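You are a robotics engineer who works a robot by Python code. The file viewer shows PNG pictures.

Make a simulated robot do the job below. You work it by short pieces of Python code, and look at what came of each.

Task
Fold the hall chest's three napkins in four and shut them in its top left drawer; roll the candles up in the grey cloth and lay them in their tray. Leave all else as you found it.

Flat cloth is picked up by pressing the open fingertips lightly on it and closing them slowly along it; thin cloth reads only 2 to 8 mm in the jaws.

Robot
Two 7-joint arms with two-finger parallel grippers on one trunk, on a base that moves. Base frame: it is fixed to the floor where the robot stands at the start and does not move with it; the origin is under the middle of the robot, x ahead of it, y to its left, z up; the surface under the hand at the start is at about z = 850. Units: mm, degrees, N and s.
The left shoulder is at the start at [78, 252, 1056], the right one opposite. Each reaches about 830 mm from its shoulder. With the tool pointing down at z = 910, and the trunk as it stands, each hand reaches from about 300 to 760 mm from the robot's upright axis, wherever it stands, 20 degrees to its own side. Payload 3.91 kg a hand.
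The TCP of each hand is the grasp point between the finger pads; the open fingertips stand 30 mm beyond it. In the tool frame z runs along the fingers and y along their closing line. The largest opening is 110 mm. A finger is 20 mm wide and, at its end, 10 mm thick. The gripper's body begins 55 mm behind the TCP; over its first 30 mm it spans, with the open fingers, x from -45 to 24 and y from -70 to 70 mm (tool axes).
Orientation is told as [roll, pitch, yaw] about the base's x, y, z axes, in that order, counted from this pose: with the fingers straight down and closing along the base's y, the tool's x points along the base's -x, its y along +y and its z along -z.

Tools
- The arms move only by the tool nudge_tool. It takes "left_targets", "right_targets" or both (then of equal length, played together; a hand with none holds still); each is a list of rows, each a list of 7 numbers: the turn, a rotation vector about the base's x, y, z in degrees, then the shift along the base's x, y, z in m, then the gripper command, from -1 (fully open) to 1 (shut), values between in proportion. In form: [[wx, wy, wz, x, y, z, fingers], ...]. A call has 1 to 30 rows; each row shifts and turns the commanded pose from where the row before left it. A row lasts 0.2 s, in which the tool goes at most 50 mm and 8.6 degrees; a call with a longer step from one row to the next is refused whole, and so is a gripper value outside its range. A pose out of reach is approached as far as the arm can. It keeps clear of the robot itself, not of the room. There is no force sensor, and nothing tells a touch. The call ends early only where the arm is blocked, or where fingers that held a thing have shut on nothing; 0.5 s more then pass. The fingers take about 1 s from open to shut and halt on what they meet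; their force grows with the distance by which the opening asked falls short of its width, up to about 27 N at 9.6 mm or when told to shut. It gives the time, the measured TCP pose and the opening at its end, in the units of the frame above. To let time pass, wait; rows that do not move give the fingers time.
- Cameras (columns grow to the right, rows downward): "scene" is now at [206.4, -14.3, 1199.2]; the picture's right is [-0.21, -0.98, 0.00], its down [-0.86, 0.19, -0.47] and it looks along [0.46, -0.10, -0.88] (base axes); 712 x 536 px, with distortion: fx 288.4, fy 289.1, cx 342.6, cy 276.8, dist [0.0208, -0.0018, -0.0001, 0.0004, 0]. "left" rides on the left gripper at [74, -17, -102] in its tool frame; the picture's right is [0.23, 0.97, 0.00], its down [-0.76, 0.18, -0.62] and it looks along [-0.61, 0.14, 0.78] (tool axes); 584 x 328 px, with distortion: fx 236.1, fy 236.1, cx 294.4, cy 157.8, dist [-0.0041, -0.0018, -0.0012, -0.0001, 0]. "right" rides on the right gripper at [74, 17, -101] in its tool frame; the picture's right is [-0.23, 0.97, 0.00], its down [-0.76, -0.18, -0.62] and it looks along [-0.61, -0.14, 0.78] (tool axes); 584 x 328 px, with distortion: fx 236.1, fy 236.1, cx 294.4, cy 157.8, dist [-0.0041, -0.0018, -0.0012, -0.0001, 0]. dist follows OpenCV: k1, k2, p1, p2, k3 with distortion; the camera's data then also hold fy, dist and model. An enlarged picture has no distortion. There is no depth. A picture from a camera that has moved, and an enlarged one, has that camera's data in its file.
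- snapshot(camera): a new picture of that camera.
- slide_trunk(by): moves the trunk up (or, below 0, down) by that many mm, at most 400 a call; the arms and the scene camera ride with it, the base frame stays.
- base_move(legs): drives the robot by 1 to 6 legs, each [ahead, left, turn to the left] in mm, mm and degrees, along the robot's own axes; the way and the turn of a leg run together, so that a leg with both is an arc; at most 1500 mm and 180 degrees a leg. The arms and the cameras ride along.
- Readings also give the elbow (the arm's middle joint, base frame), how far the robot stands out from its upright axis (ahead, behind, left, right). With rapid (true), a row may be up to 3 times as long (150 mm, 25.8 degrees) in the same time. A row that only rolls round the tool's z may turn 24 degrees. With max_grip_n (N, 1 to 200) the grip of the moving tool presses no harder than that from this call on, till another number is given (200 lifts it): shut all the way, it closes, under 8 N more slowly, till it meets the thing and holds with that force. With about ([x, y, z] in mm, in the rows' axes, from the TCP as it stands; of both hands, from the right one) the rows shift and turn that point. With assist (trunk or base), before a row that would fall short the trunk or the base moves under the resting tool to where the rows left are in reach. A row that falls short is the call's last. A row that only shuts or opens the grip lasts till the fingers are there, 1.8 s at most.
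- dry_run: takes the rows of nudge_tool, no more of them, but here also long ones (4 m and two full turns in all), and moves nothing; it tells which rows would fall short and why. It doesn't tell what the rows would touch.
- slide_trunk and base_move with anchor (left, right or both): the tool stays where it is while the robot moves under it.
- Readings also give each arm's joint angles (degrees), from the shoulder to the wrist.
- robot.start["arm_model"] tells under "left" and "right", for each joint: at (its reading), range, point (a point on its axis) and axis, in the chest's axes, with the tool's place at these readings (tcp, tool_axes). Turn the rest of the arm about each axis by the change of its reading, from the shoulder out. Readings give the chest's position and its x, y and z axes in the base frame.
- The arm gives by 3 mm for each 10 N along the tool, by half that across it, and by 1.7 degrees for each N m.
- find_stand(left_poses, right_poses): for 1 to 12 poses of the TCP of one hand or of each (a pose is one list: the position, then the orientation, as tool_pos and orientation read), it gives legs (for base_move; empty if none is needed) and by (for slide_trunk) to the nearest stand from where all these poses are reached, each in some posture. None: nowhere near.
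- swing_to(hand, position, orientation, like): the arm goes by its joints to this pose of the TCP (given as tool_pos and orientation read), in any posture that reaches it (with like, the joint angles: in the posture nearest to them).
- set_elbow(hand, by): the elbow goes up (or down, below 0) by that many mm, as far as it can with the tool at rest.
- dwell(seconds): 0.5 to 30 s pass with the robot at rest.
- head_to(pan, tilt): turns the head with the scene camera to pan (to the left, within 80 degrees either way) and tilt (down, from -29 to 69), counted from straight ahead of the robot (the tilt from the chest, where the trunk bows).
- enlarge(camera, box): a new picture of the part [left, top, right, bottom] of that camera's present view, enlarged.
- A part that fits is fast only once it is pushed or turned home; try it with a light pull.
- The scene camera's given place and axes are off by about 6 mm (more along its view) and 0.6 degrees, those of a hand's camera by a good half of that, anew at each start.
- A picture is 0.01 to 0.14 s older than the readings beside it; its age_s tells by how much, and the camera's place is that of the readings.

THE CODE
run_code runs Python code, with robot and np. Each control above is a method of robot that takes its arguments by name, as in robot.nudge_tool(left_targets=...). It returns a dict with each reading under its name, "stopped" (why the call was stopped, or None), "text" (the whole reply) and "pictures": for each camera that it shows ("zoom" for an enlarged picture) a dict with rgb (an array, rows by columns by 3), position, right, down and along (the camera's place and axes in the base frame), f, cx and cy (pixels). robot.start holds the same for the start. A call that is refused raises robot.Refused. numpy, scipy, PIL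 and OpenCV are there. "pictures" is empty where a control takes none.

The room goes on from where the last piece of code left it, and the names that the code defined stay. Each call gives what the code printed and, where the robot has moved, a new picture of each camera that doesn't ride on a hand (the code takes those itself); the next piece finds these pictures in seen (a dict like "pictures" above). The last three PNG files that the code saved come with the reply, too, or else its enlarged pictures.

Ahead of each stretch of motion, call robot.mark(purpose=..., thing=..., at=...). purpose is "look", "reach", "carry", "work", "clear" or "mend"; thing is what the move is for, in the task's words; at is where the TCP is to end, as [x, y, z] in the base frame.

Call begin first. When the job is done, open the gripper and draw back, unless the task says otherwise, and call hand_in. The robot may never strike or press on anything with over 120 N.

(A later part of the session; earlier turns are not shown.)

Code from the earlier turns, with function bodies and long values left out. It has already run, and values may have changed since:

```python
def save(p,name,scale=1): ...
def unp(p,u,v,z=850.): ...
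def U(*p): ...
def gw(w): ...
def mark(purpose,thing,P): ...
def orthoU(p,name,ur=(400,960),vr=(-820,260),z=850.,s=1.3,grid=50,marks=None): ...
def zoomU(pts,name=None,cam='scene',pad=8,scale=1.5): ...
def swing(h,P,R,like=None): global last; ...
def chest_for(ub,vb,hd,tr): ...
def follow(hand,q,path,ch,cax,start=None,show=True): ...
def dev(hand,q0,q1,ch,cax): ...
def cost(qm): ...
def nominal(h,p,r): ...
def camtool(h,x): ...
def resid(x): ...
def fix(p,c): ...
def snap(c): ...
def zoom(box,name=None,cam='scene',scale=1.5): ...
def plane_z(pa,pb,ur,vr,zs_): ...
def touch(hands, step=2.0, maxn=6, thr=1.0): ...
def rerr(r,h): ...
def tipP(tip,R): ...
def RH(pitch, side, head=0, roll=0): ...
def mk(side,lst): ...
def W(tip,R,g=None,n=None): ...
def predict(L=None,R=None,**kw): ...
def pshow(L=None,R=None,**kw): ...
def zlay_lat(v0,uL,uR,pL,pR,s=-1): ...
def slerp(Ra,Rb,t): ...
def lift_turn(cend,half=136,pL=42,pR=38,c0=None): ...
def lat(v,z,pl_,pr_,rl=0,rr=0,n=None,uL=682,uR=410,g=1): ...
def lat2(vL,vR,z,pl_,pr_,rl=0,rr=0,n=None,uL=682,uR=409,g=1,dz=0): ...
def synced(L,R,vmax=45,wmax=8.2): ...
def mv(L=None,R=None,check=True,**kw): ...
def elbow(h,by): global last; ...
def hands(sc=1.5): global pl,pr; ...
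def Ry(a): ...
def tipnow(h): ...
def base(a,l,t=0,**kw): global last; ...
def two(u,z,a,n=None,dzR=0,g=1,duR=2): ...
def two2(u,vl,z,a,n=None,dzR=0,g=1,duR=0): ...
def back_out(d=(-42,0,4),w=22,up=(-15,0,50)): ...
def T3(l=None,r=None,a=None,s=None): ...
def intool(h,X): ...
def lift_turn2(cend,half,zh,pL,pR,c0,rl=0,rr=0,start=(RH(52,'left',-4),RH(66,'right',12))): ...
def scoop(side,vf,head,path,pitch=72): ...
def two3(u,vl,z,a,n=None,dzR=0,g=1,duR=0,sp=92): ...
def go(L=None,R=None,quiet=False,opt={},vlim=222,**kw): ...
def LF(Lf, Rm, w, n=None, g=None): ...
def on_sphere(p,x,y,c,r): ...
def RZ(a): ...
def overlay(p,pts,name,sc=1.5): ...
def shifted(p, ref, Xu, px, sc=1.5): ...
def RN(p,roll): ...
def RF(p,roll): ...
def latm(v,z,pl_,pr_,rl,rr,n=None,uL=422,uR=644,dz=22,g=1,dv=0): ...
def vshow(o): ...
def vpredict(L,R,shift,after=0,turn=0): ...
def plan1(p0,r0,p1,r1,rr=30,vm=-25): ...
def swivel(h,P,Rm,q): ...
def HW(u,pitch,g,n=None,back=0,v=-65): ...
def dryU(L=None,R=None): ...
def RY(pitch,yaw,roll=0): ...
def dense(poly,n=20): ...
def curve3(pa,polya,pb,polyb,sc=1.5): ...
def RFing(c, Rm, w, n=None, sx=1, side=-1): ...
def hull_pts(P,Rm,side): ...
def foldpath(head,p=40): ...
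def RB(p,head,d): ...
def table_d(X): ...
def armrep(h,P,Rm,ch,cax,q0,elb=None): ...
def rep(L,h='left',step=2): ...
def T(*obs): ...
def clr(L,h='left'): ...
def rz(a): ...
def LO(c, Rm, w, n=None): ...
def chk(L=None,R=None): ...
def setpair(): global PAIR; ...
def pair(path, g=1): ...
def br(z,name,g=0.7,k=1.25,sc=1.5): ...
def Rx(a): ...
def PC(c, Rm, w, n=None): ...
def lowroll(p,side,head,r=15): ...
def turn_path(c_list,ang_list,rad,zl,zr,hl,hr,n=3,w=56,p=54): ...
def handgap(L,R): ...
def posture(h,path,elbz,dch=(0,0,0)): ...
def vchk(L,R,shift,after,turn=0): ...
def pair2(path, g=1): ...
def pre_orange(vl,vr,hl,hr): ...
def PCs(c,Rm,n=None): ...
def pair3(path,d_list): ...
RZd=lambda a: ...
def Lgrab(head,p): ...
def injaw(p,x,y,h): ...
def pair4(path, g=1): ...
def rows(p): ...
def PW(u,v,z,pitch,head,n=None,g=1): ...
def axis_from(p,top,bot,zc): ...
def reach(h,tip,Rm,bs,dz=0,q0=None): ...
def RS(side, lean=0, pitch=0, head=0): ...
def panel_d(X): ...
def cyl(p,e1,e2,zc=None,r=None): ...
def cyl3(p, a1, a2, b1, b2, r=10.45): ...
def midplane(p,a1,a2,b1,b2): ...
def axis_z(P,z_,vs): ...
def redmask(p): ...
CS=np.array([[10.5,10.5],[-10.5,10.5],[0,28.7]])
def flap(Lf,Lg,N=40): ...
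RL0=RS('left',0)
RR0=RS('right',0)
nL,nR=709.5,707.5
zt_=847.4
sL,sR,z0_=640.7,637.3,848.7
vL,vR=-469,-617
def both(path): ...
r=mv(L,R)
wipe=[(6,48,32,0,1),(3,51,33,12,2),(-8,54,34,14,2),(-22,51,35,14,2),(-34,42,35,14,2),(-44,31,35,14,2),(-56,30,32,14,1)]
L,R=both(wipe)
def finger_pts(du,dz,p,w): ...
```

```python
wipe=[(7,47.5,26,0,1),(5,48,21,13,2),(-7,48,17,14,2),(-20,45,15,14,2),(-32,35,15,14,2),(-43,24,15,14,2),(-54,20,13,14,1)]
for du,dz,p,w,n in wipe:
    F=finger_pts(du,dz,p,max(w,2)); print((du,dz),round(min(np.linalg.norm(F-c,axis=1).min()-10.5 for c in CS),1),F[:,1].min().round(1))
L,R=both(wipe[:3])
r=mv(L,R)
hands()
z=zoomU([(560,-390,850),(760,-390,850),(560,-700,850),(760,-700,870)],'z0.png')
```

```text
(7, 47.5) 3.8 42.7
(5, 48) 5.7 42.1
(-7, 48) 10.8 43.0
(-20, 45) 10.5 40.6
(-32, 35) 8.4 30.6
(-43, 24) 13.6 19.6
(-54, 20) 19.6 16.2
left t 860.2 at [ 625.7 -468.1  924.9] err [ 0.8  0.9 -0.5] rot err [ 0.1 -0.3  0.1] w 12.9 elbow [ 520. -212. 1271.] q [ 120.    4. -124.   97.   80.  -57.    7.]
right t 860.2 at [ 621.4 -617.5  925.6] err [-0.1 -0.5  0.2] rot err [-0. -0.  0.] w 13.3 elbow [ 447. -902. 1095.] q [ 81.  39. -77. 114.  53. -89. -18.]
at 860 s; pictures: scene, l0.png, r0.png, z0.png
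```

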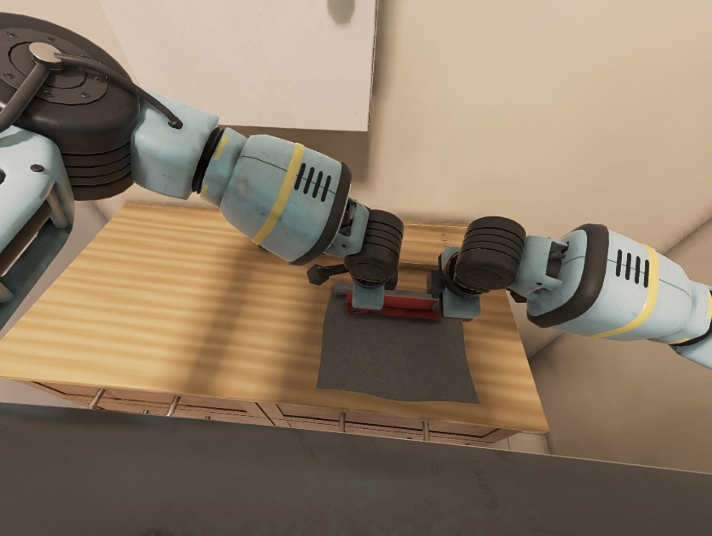

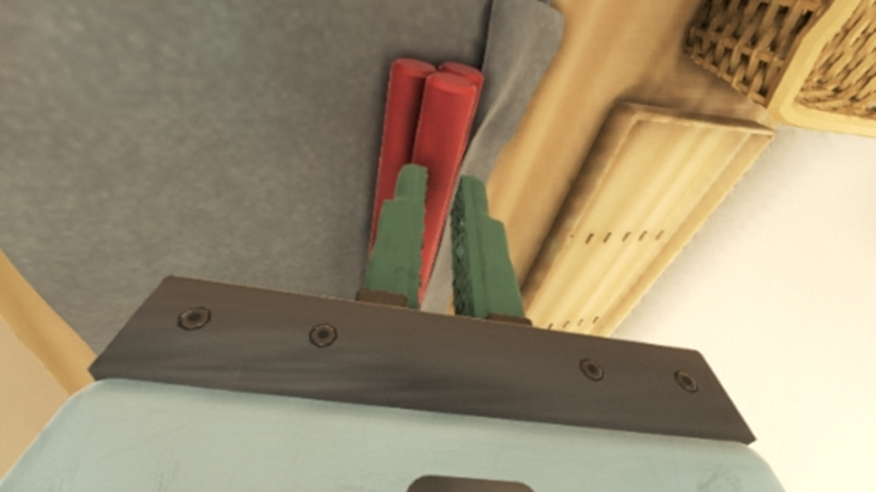

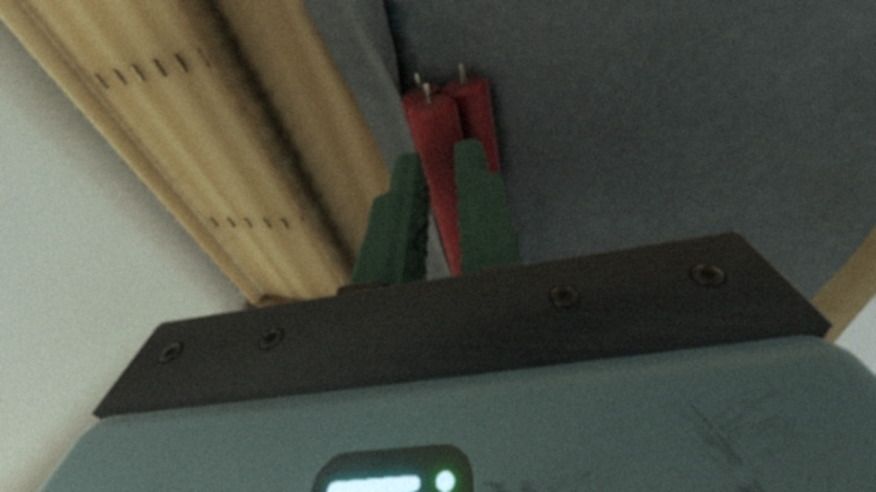

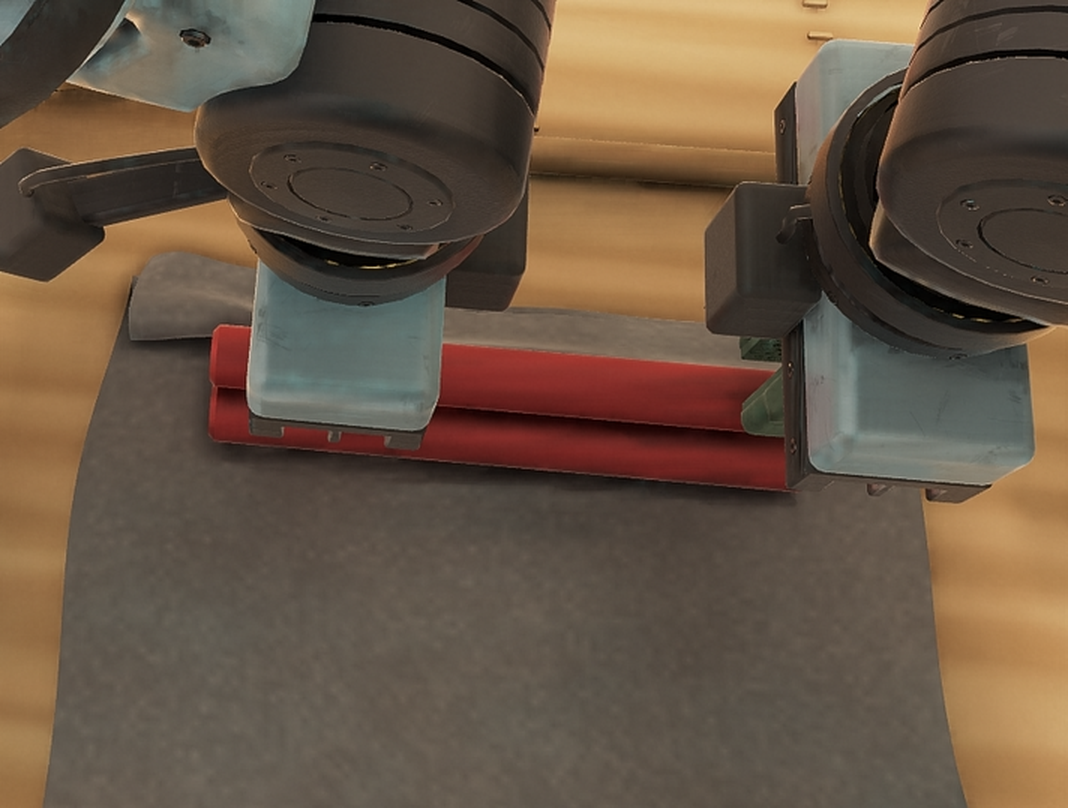

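```python
zl=zoom([250,0,410,130],'zl.png','left'); zr=zoom([190,0,350,130],'zr.png','right')
z1=zoomU([(630,-390,850),(700,-390,850),(630,-460,850),(700,-460,890)],'z1.png')
```

```text
at 860 s; pictures: zl.png, zr.png, z1.png
```

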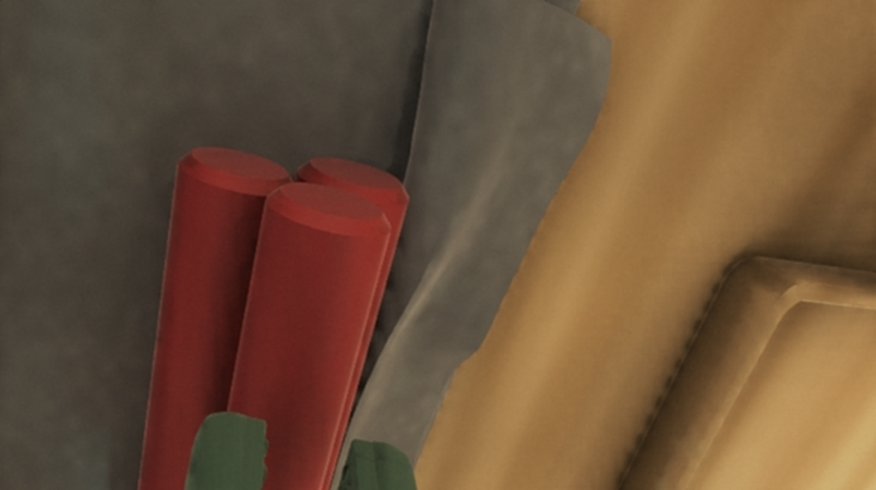

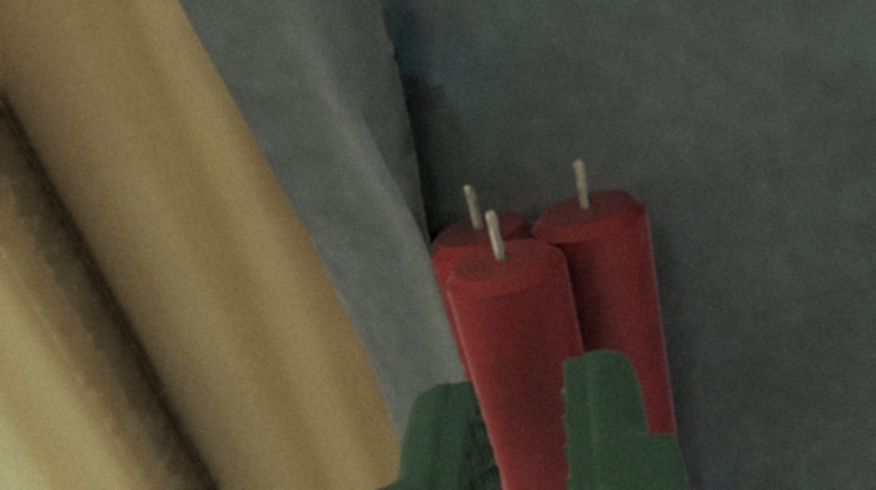

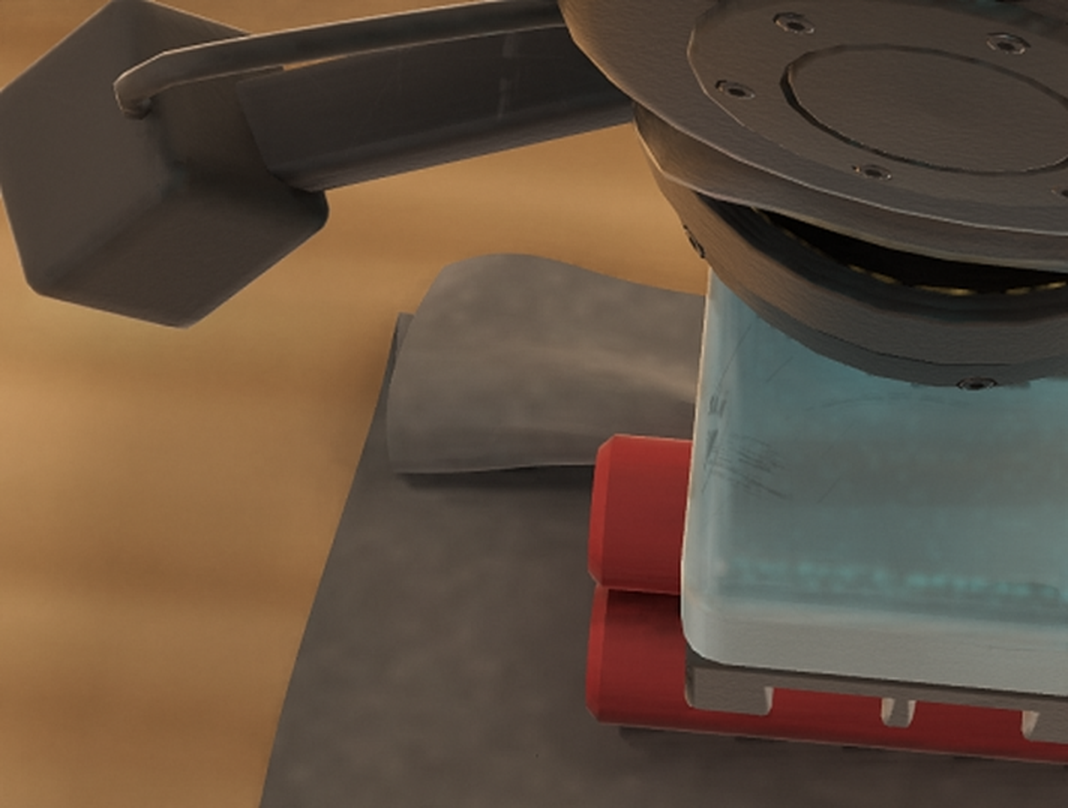

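```python
L,R=both([(18,53,11,18,2),(55,46,3,24,2),(66,38,0,24,1)])
chk(L,R)
mark('mend','grey cloth',(sL+66,vL,z0_+68))
r=mv(L,R)
pl=snap('left');pr=snap('right')
zr=zoom([160,0,460,190],'zr.png','right'); zl=zoom([140,0,440,190],'zl.png','left')
z=zoomU([(600,-390,850),(740,-390,850),(600,-700,850),(740,-700,870)],'z0.png')
```

```text
left err 0.0 fore-panel 352 wrist-table/panel [203. 282.] hull panel 194.0 table 115.0 low v None | elbow v -241.0 -210.0 end [ 524. -241. 1207.] q2 -0.0 q4 92.0 q6 -70.0 -58.0 q7 -33.0 -1.0
right err 0.0 fore-panel 334 wrist-table/panel [203. 282.] hull panel 194.0 table 115.0 low v None | elbow v -894.0 -838.0 end [ 488. -838. 1106.] q2 26.0 q4 109.0 q6 -92.0 -90.0 q7 -39.0 -21.0
left t 861.7 at [ 707.1 -468.1  916.9] err [0.4 0.9 0.2] rot err [-0.4 -0.1  0.1] w 24.1 elbow [ 524. -241. 1210.] q [ 109.   -0. -115.   60.  105.  -69.  -33.]
right t 861.7 at [ 703.5 -616.7  917.9] err [0.2 0.3 1.2] rot err [ 0.2 -0.   0. ] w 24.1 elbow [ 487. -839. 1107.] q [ 86.  26. -74.  80.  70. -92. -39.]
at 862 s; pictures: scene, zr.png, zl.png, z0.png
```

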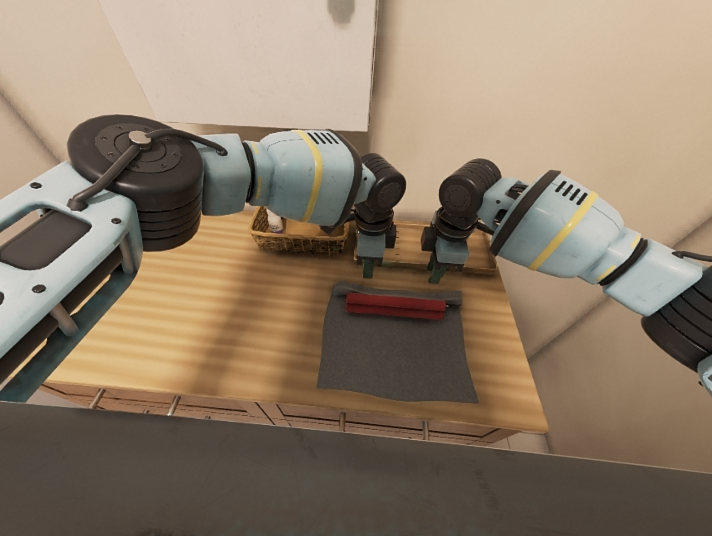

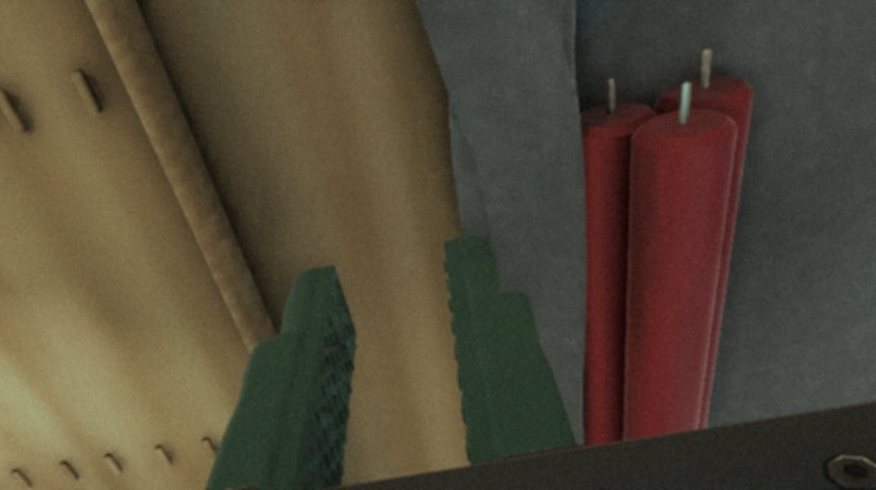

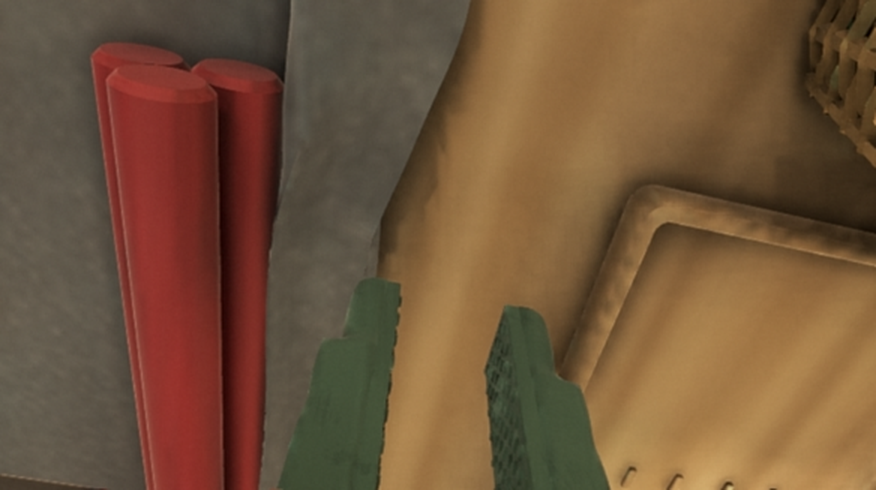

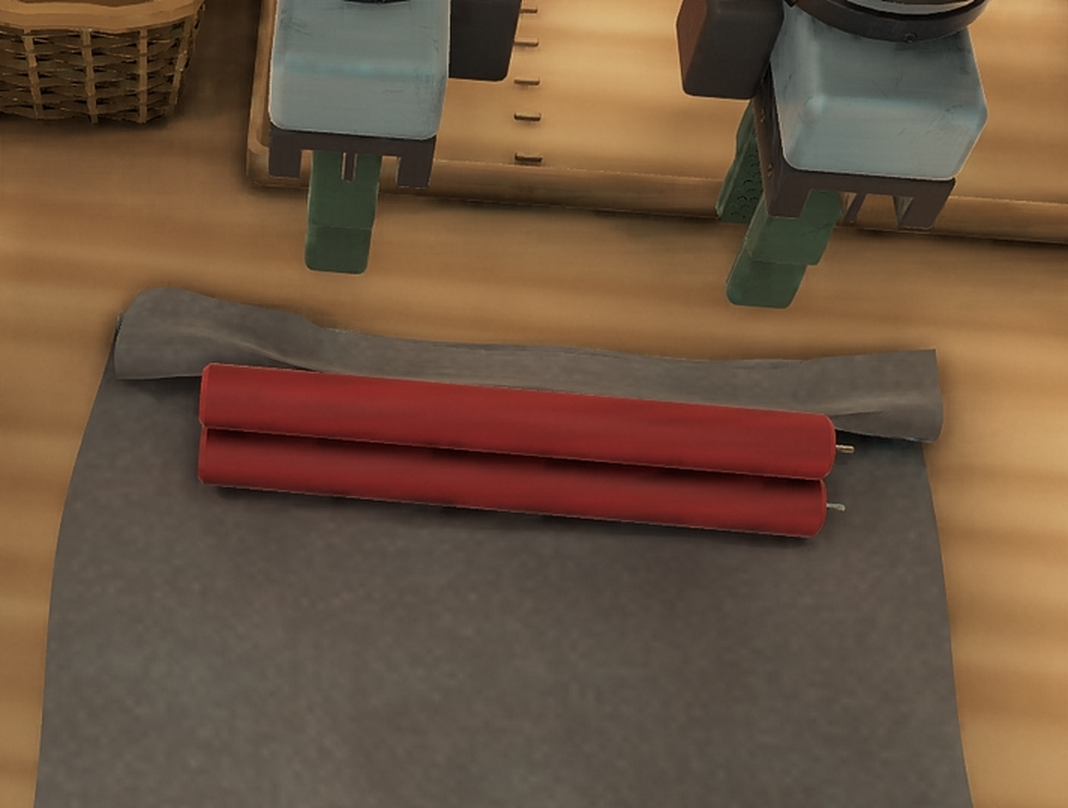

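```python
print('L nose',[U(unp(zl,x/1.5,y/1.5,870)).round(1) for x,y in [(290,0),(282,120),(268,280)]],'back',[U(unp(zl,x/1.5,y/1.5,865)).round(1) for x,y in [(468,0),(382,215),(378,270)]])
print('R nose',[U(unp(zr,x/1.5,y/1.5,870)).round(1) for x,y in [(576,0),(582,120),(586,300)]],'back',[U(unp(zr,x/1.5,y/1.5,865)).round(1) for x,y in [(418,0),(450,110),(460,230),(490,240)]])
print('candle ends L',U(unp(zl,135/1.5,52/1.5,859.5)).round(1),U(unp(zl,235/1.5,72/1.5,859.5)).round(1),U(unp(zl,160/1.5,80/1.5,877.5)).round(1))
print('wicks R',U(unp(zr,707/1.5,50/1.5,859.5)).round(1),U(unp(zr,612/1.5,80/1.5,859.5)).round(1),U(unp(zr,686/1.5,84/1.5,877.5)).round(1))
for nm,x,y in [('L nose end',116,372),('R nose end',940,425),('R corner',935,350),('L corner top',160,288),('L edge',75,462),('R edge',935,520)]:
    print(nm,[U(unp(z,x/1.5,y/1.5,zz)).round() for zz in (850,865,875)])
```

```text
L nose [array([ 663. , -412.7,  870. ]), array([ 662.7, -435.4,  870. ]), array([ 661.2, -475.6,  870. ])] back [array([ 697.6, -405.2,  865. ]), array([ 687.4, -453.8,  865. ]), array([ 688.7, -469. ,  865. ])]
R nose [array([ 655.8, -663.3,  870. ]), array([ 655.5, -640.3,  870. ]), array([ 656.2, -594.2,  870. ])] back [array([ 686.5, -669.9,  865. ]), array([ 683.7, -647.7,  865. ]), array([ 686. , -618.9,  865. ]), array([ 678.9, -614.5,  865. ])]
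candle ends L [ 628.1 -431.5  859.5] [ 649.8 -430.6  859.5] [ 639.8 -431.   877.5]
wicks R [ 625.6 -645.8  859.5] [ 646.3 -644.4  859.5] [ 636.2 -644.8  877.5]
L nose end [array([ 665., -403.,  850.]), array([ 655., -405.,  865.]), array([ 648., -406.,  875.])]
R nose end [array([ 670., -686.,  850.]), array([ 660., -680.,  865.]), array([ 653., -675.,  875.])]
R corner [array([ 702., -689.,  850.]), array([ 691., -683.,  865.]), array([ 683., -679.,  875.])]
L corner top [array([ 703., -415.,  850.]), array([ 692., -416.,  865.]), array([ 684., -417.,  875.])]
L edge [array([ 627., -394.,  850.]), array([ 618., -395.,  865.]), array([ 612., -397.,  875.])]
R edge [array([ 632., -679.,  850.]), array([ 623., -672.,  865.]), array([ 616., -668.,  875.])]
at 862 s; pictures: none, as the robot has not moved
```

```python
print('basket rim', T((z,197,5),(pl,0,0))[0] if False else '')
pl=snap('left'); save(pl,'l0.png',1.5)
ps=snap('scene')
vL,vR=-413,-662
L,R=both([(35,50,4,12,2),(2,44,8,0,2),(-2,22,8,0,2),(0,7,8,0,2)])
L[0]=W((sL+35,-438,z0_+52),RS('left',0,4),gw(12),2); R[0]=W((sR+35,-642,z0_+52),RS('right',0,4),gw(12),2)
chk(L,R); print(dryU(L,R))
zb=zoomU([(750,-380,930),(800,-460,930),(750,-460,850),(780,-380,850)],'zb.png')
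zl=zoom([440,0,584,120],'zl.png','left')
```

```text
basket rim 
left err 0.0 fore-panel 328 wrist-table/panel [170. 249.] hull panel 160.0 table 81.0 low v None | elbow v -215.0 -159.0 end [ 520. -166. 1235.] q2 4.0 q4 95.0 q6 -66.0 -56.0 q7 -27.0 -8.0
right err 0.0 fore-panel 306 wrist-table/panel [170. 249.] hull panel 160.0 table 81.0 low v None | elbow v -919.0 -862.0 end [ 433. -917. 1089.] q2 31.0 q4 107.0 q6 -92.0 -85.0 q7 -36.0 -28.0
every row is in reach
at 862 s; pictures: scene, l0.png, zb.png, zl.png
```

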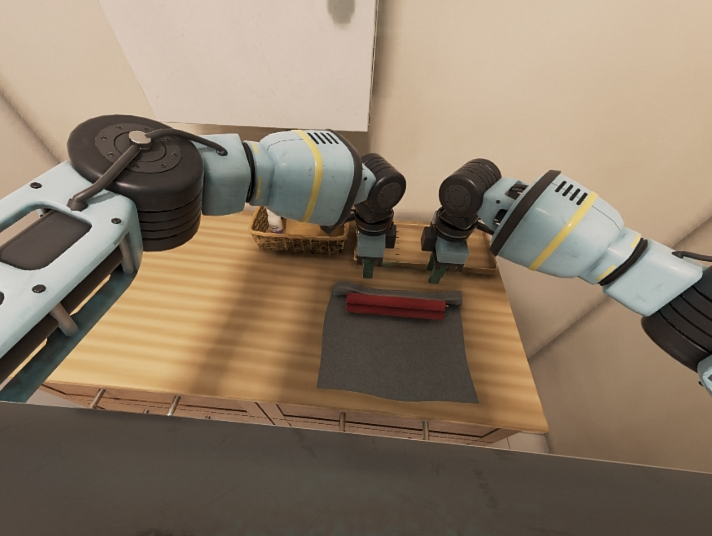

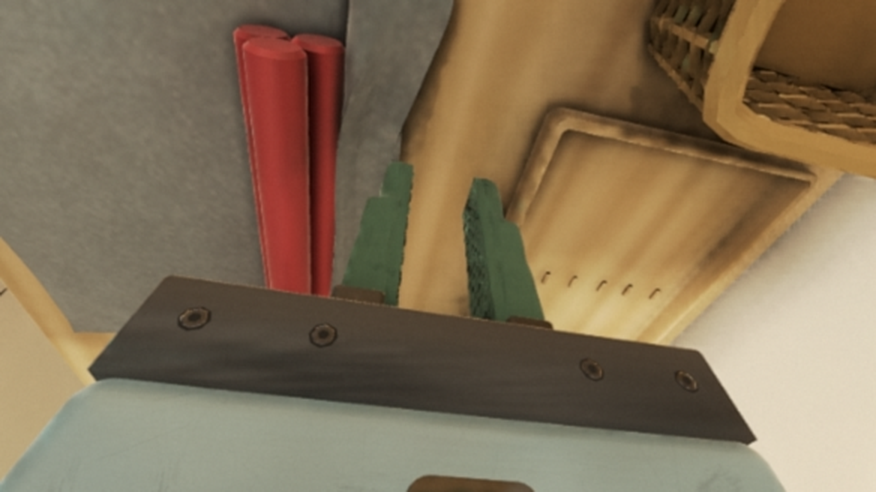

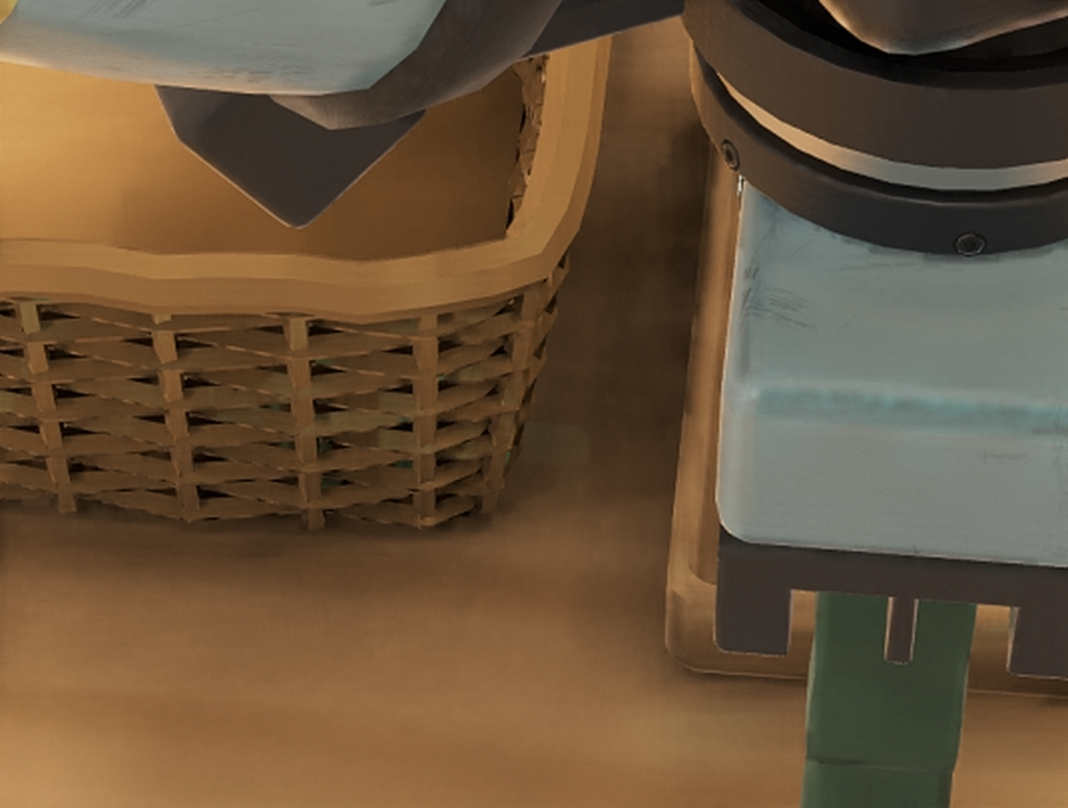

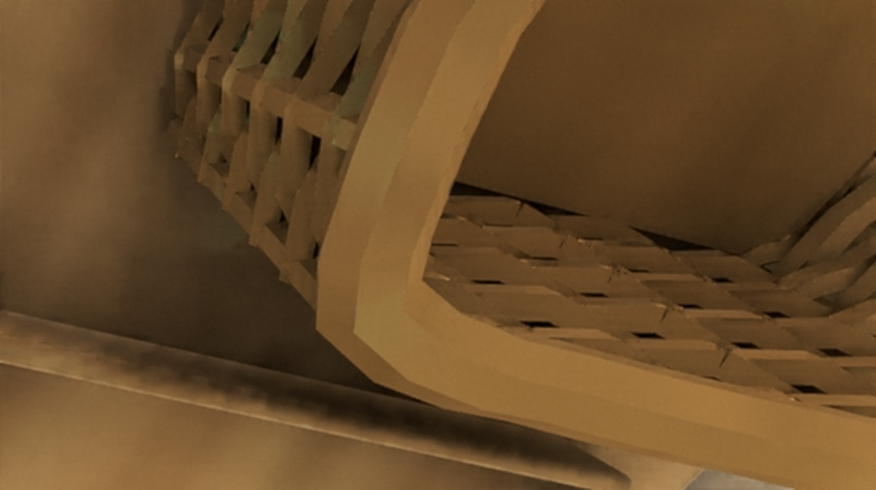

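```python
print(T((zl,356,333),(zb,545,255)),T((zl,318,328),(zb,550,280)))
mark('mend','grey cloth',(sL,vL,z0_+37))
r=mv(L,R)
pl=snap('left');pr=snap('right')
zr=zoom([160,0,460,190],'zr.png','right'); zl=zoom([140,0,440,190],'zl.png','left')
z=zoomU([(600,-390,850),(740,-390,850),(600,-700,850),(740,-700,870)],'z0.png')
```

```text
(array([ 793.2, -417. ,  900.8]), array([3.7, 3.7])) (array([ 789. , -417.9,  899.5]), array([3.7, 3.7]))
left t 863.7 at [ 637.1 -411.4  885.1] err [ 0.6  1.6 -0.3] rot err [-0.2 -0.2  0.2] w 0.0 elbow [ 521. -168. 1242.] q [ 115.   12. -125.   93.   87.  -54.   -8.]
right t 863.7 at [ 633.6 -662.5  885.7] err [ 0.5 -0.5  0.3] rot err [ 0.2 -0.2  0.1] w 0.0 elbow [ 433. -918. 1090.] q [ 78.  42. -76. 105.  61. -85. -29.]
at 864 s; pictures: scene, zr.png, zl.png, z0.png
```

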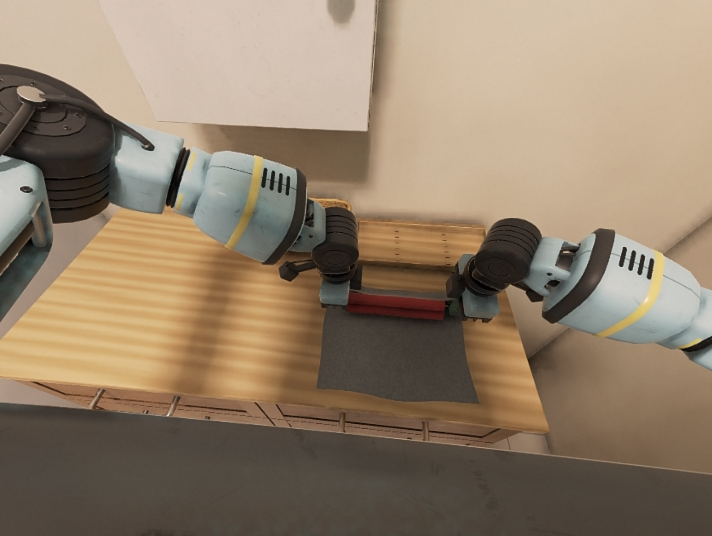

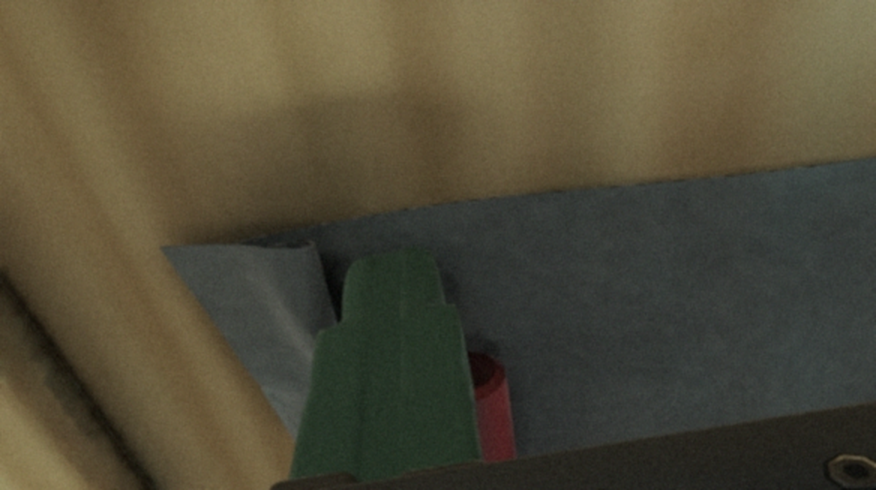

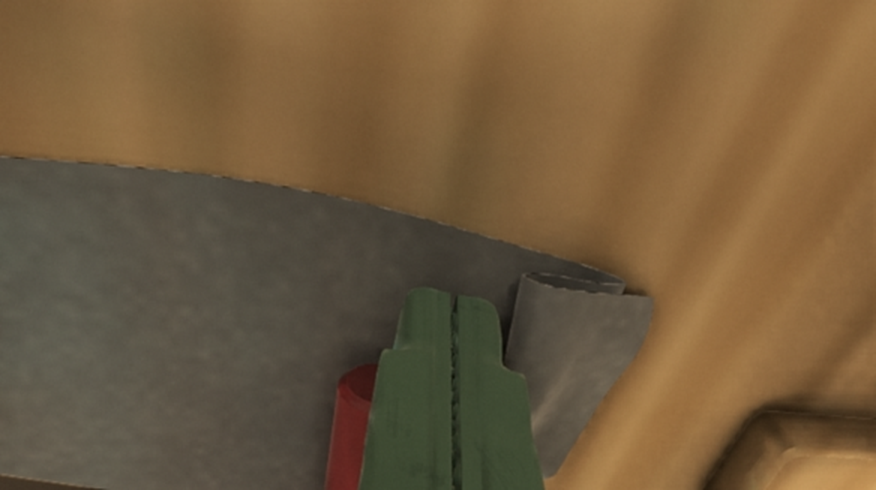

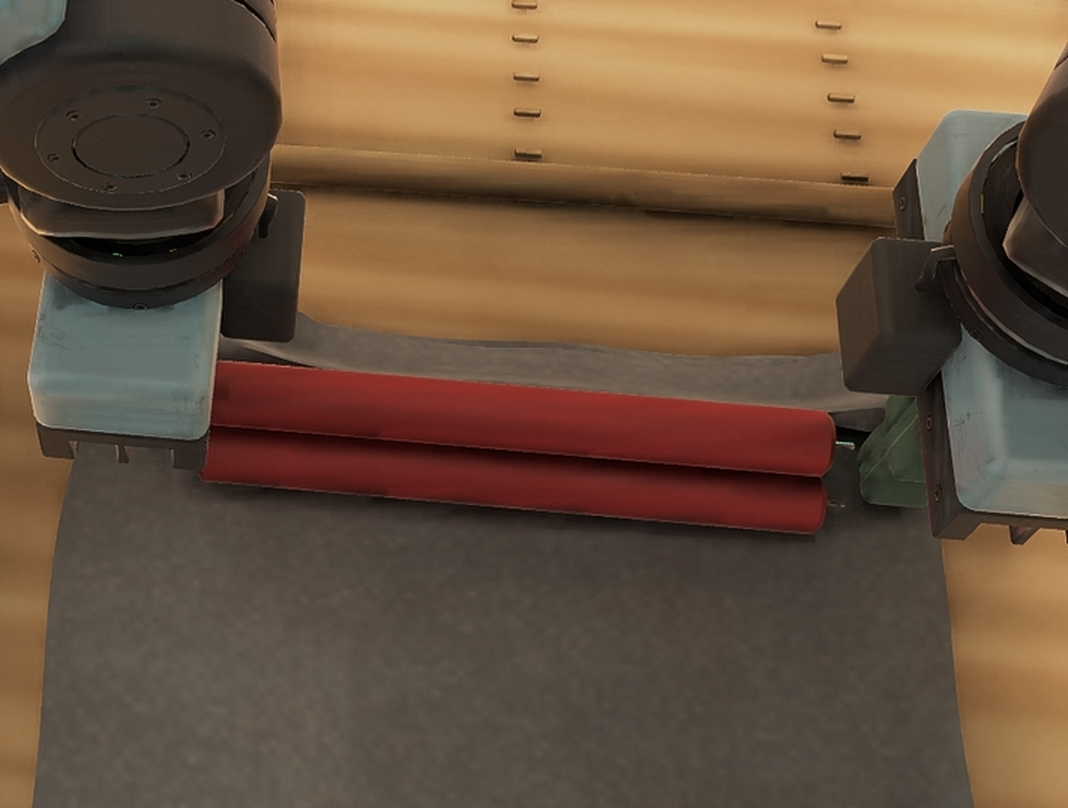

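```python
def bothv(path):
    L=[];R=[]
    for du,dz,p,w,n,dv in path:
        g=1 if w==0 else gw(w)
        L.append(W((sL+du,-413-dv,z0_+dz),RS('left',0,p),g,n)); R.append(W((sR+du,-662+dv,z0_+dz),RS('right',0,p),g,n))
    return L,R
L,R=bothv([(10,4,8,0,2,0),(30,4,7,0,3,2),(46,4,6,0,3,5)])
r=mv(L,R)
pl=snap('left');pr=snap('right')
zr=zoom([160,0,460,190],'zr.png','right'); zl=zoom([140,0,440,190],'zl.png','left')
z=zoomU([(600,-390,850),(740,-390,850),(600,-700,850),(740,-700,870)],'z0.png')
```

```text
left t 865.8 at [ 683.7 -417.4  882.4] err [ 0.1  0.6 -0.1] rot err [ 0.1 -0.1  0.1] w 0.0 elbow [ 523. -185. 1219.] q [ 111.    9. -122.   79.   94.  -58.  -21.]
right t 865.8 at [ 680.6 -657.3  882.7] err [ 0.5 -0.3  0.2] rot err [0.1 0.2 0.2] w 0.0 elbow [ 456. -888. 1091.] q [ 81.  36. -76.  91.  64. -85. -36.]
at 866 s; pictures: scene, zr.png, zl.png, z0.png
```

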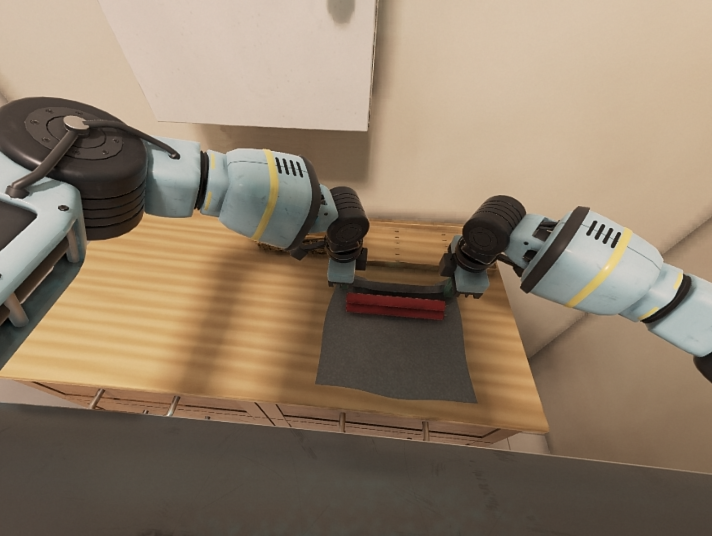

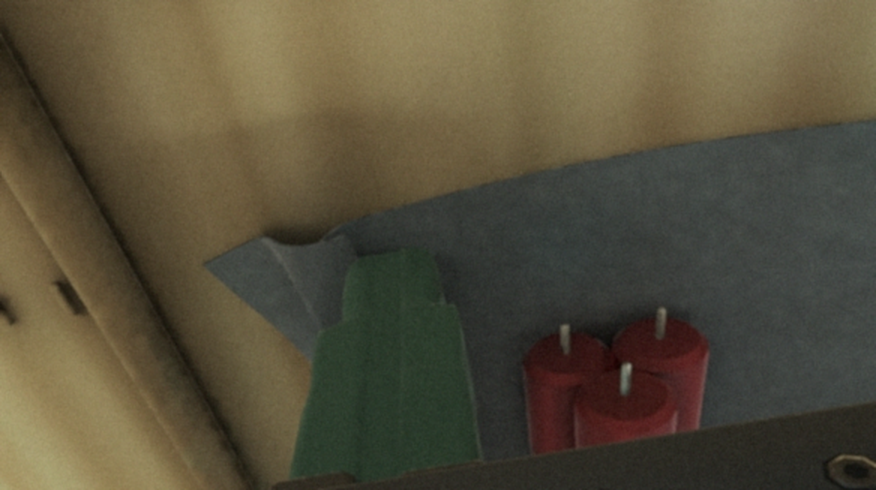

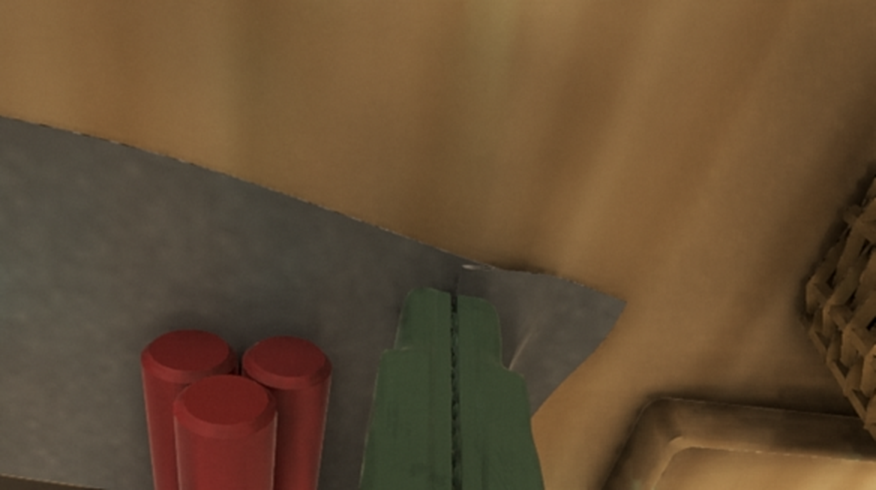

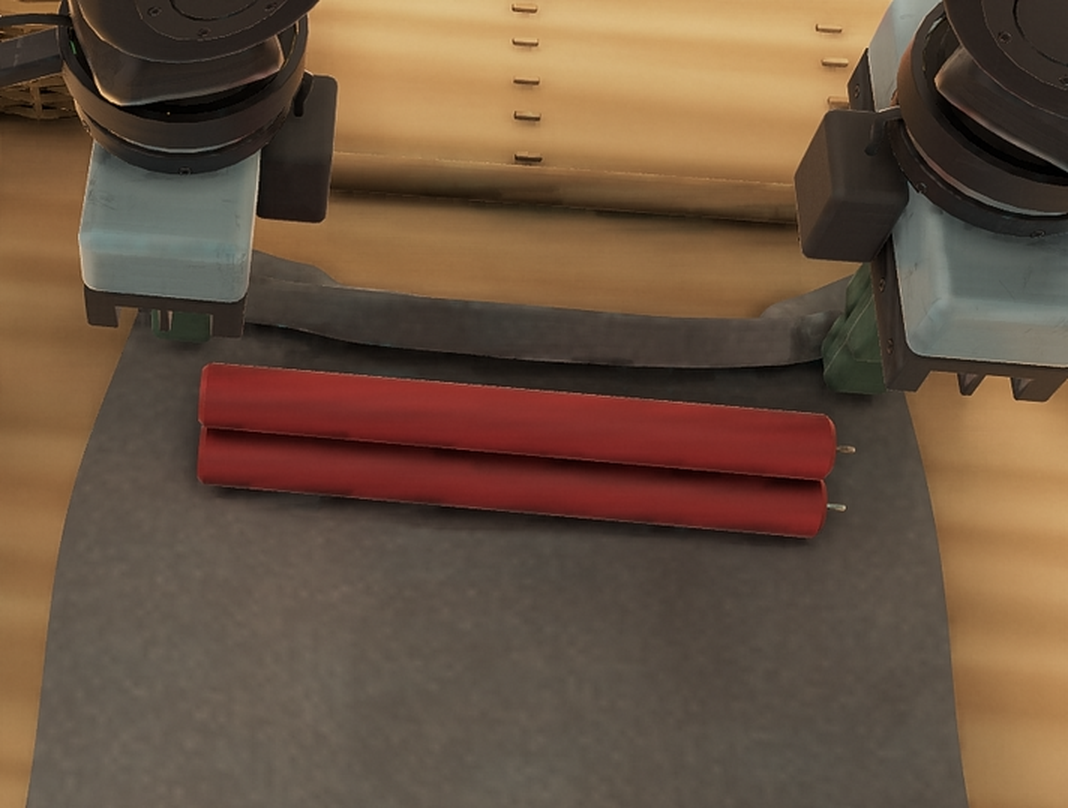

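```python
L,R=bothv([(52,4,5,0,2,24),(62,4,4,0,3,44),(76,3,2,0,3,50)])
r=mv(L,R)
pl=snap('left');pr=snap('right')
zr=zoom([160,0,460,190],'zr.png','right'); zl=zoom([140,0,440,190],'zl.png','left')
z=zoomU([(600,-390,850),(740,-390,850),(600,-700,850),(740,-700,870)],'z0.png')
```

```text
left t 867.8 at [ 716.6 -462.7  881.7] err [0.9 0.3 0. ] rot err [-0.2  0.1  0.1] w 0.0 elbow [ 522. -247. 1188.] q [ 105.   -1. -117.   56.  102.  -65.  -34.]
right t 867.8 at [ 712.8 -612.6  882.4] err [ 0.6 -0.6  0.7] rot err [ 0.3 -0.1 -0. ] w 0.0 elbow [ 486. -829. 1092.] q [ 83.  25. -75.  76.  66. -87. -40.]
at 868 s; pictures: scene, zr.png, zl.png, z0.png
```

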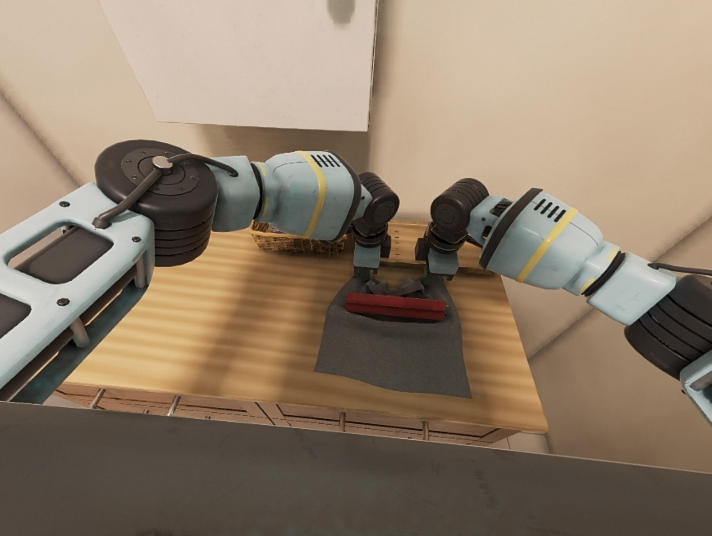

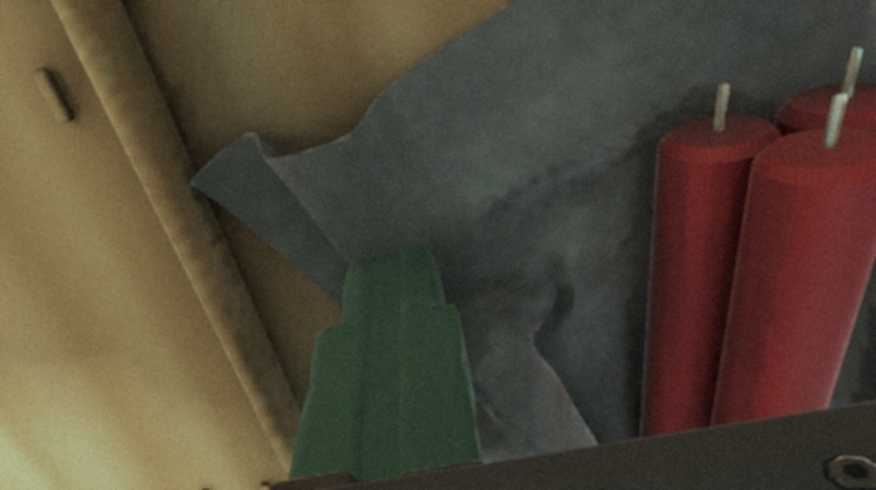

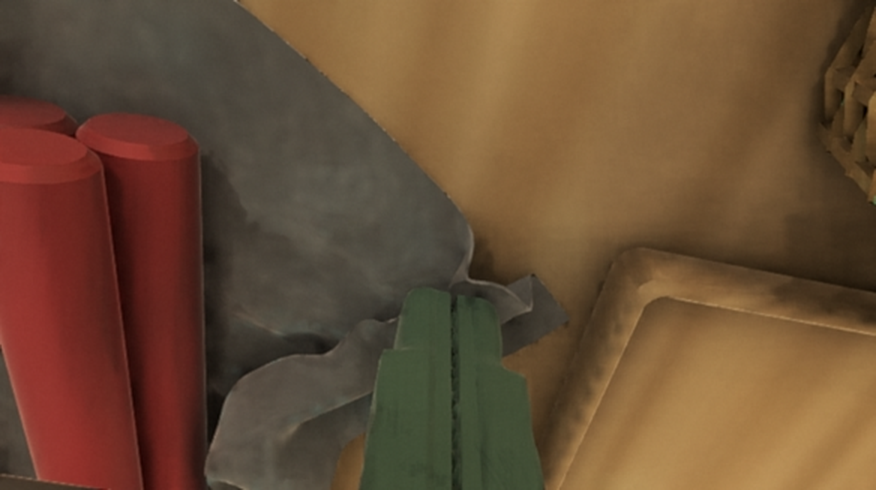

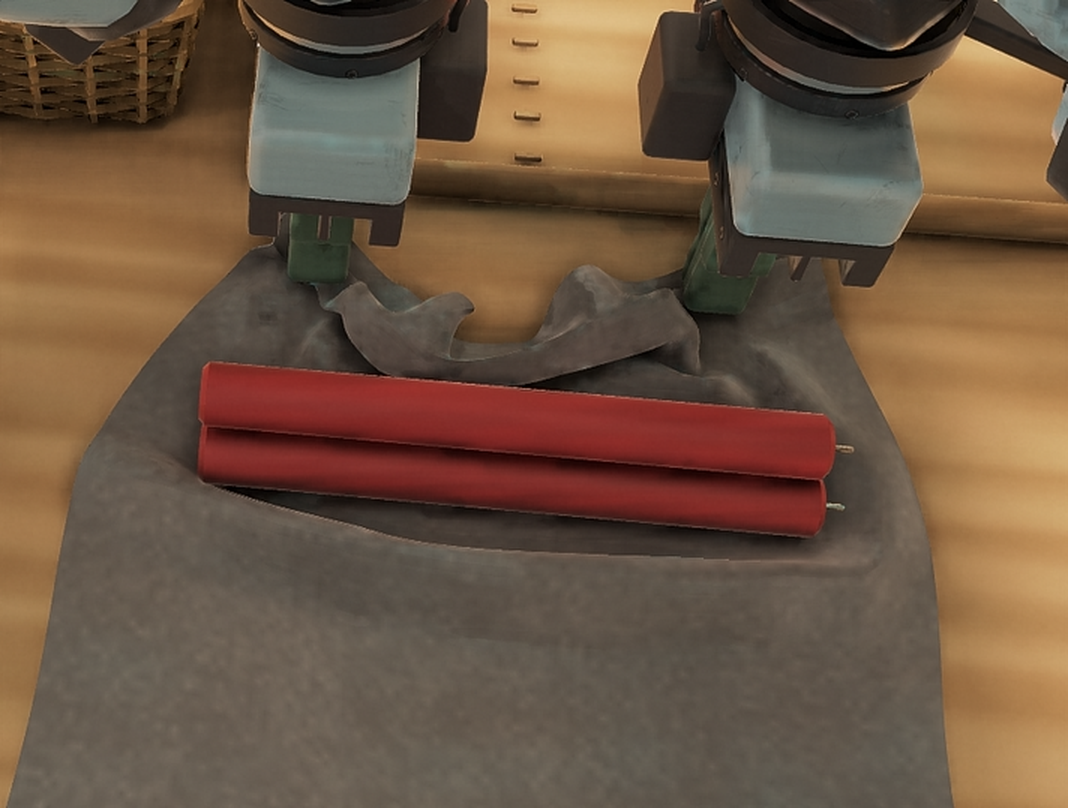

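```python
L,R=bothv([(68,3,3,0,2,40),(60,3,4,0,3,20),(57,3,5,0,3,4)])
r=mv(L,R)
pl=snap('left');pr=snap('right')
zr=zoom([160,0,460,190],'zr.png','right'); zl=zoom([140,0,440,190],'zl.png','left')
z=zoomU([(600,-390,850),(740,-390,850),(600,-700,850),(740,-700,870)],'z0.png')
```

```text
left t 869.8 at [ 695.8 -415.9  881.7] err [0.7 1.1 0.1] rot err [ 0.1 -0.1  0.1] w 0.0 elbow [ 524. -191. 1213.] q [ 110.    8. -121.   74.   97.  -59.  -26.]
right t 869.8 at [ 692.  -658.4  882.3] err [ 0.3 -0.4  0.7] rot err [ 0.1 -0.   0. ] w 0.0 elbow [ 461. -880. 1094.] q [ 82.  34. -76.  87.  65. -85. -39.]
at 870 s; pictures: scene, zr.png, zl.png, z0.png
```

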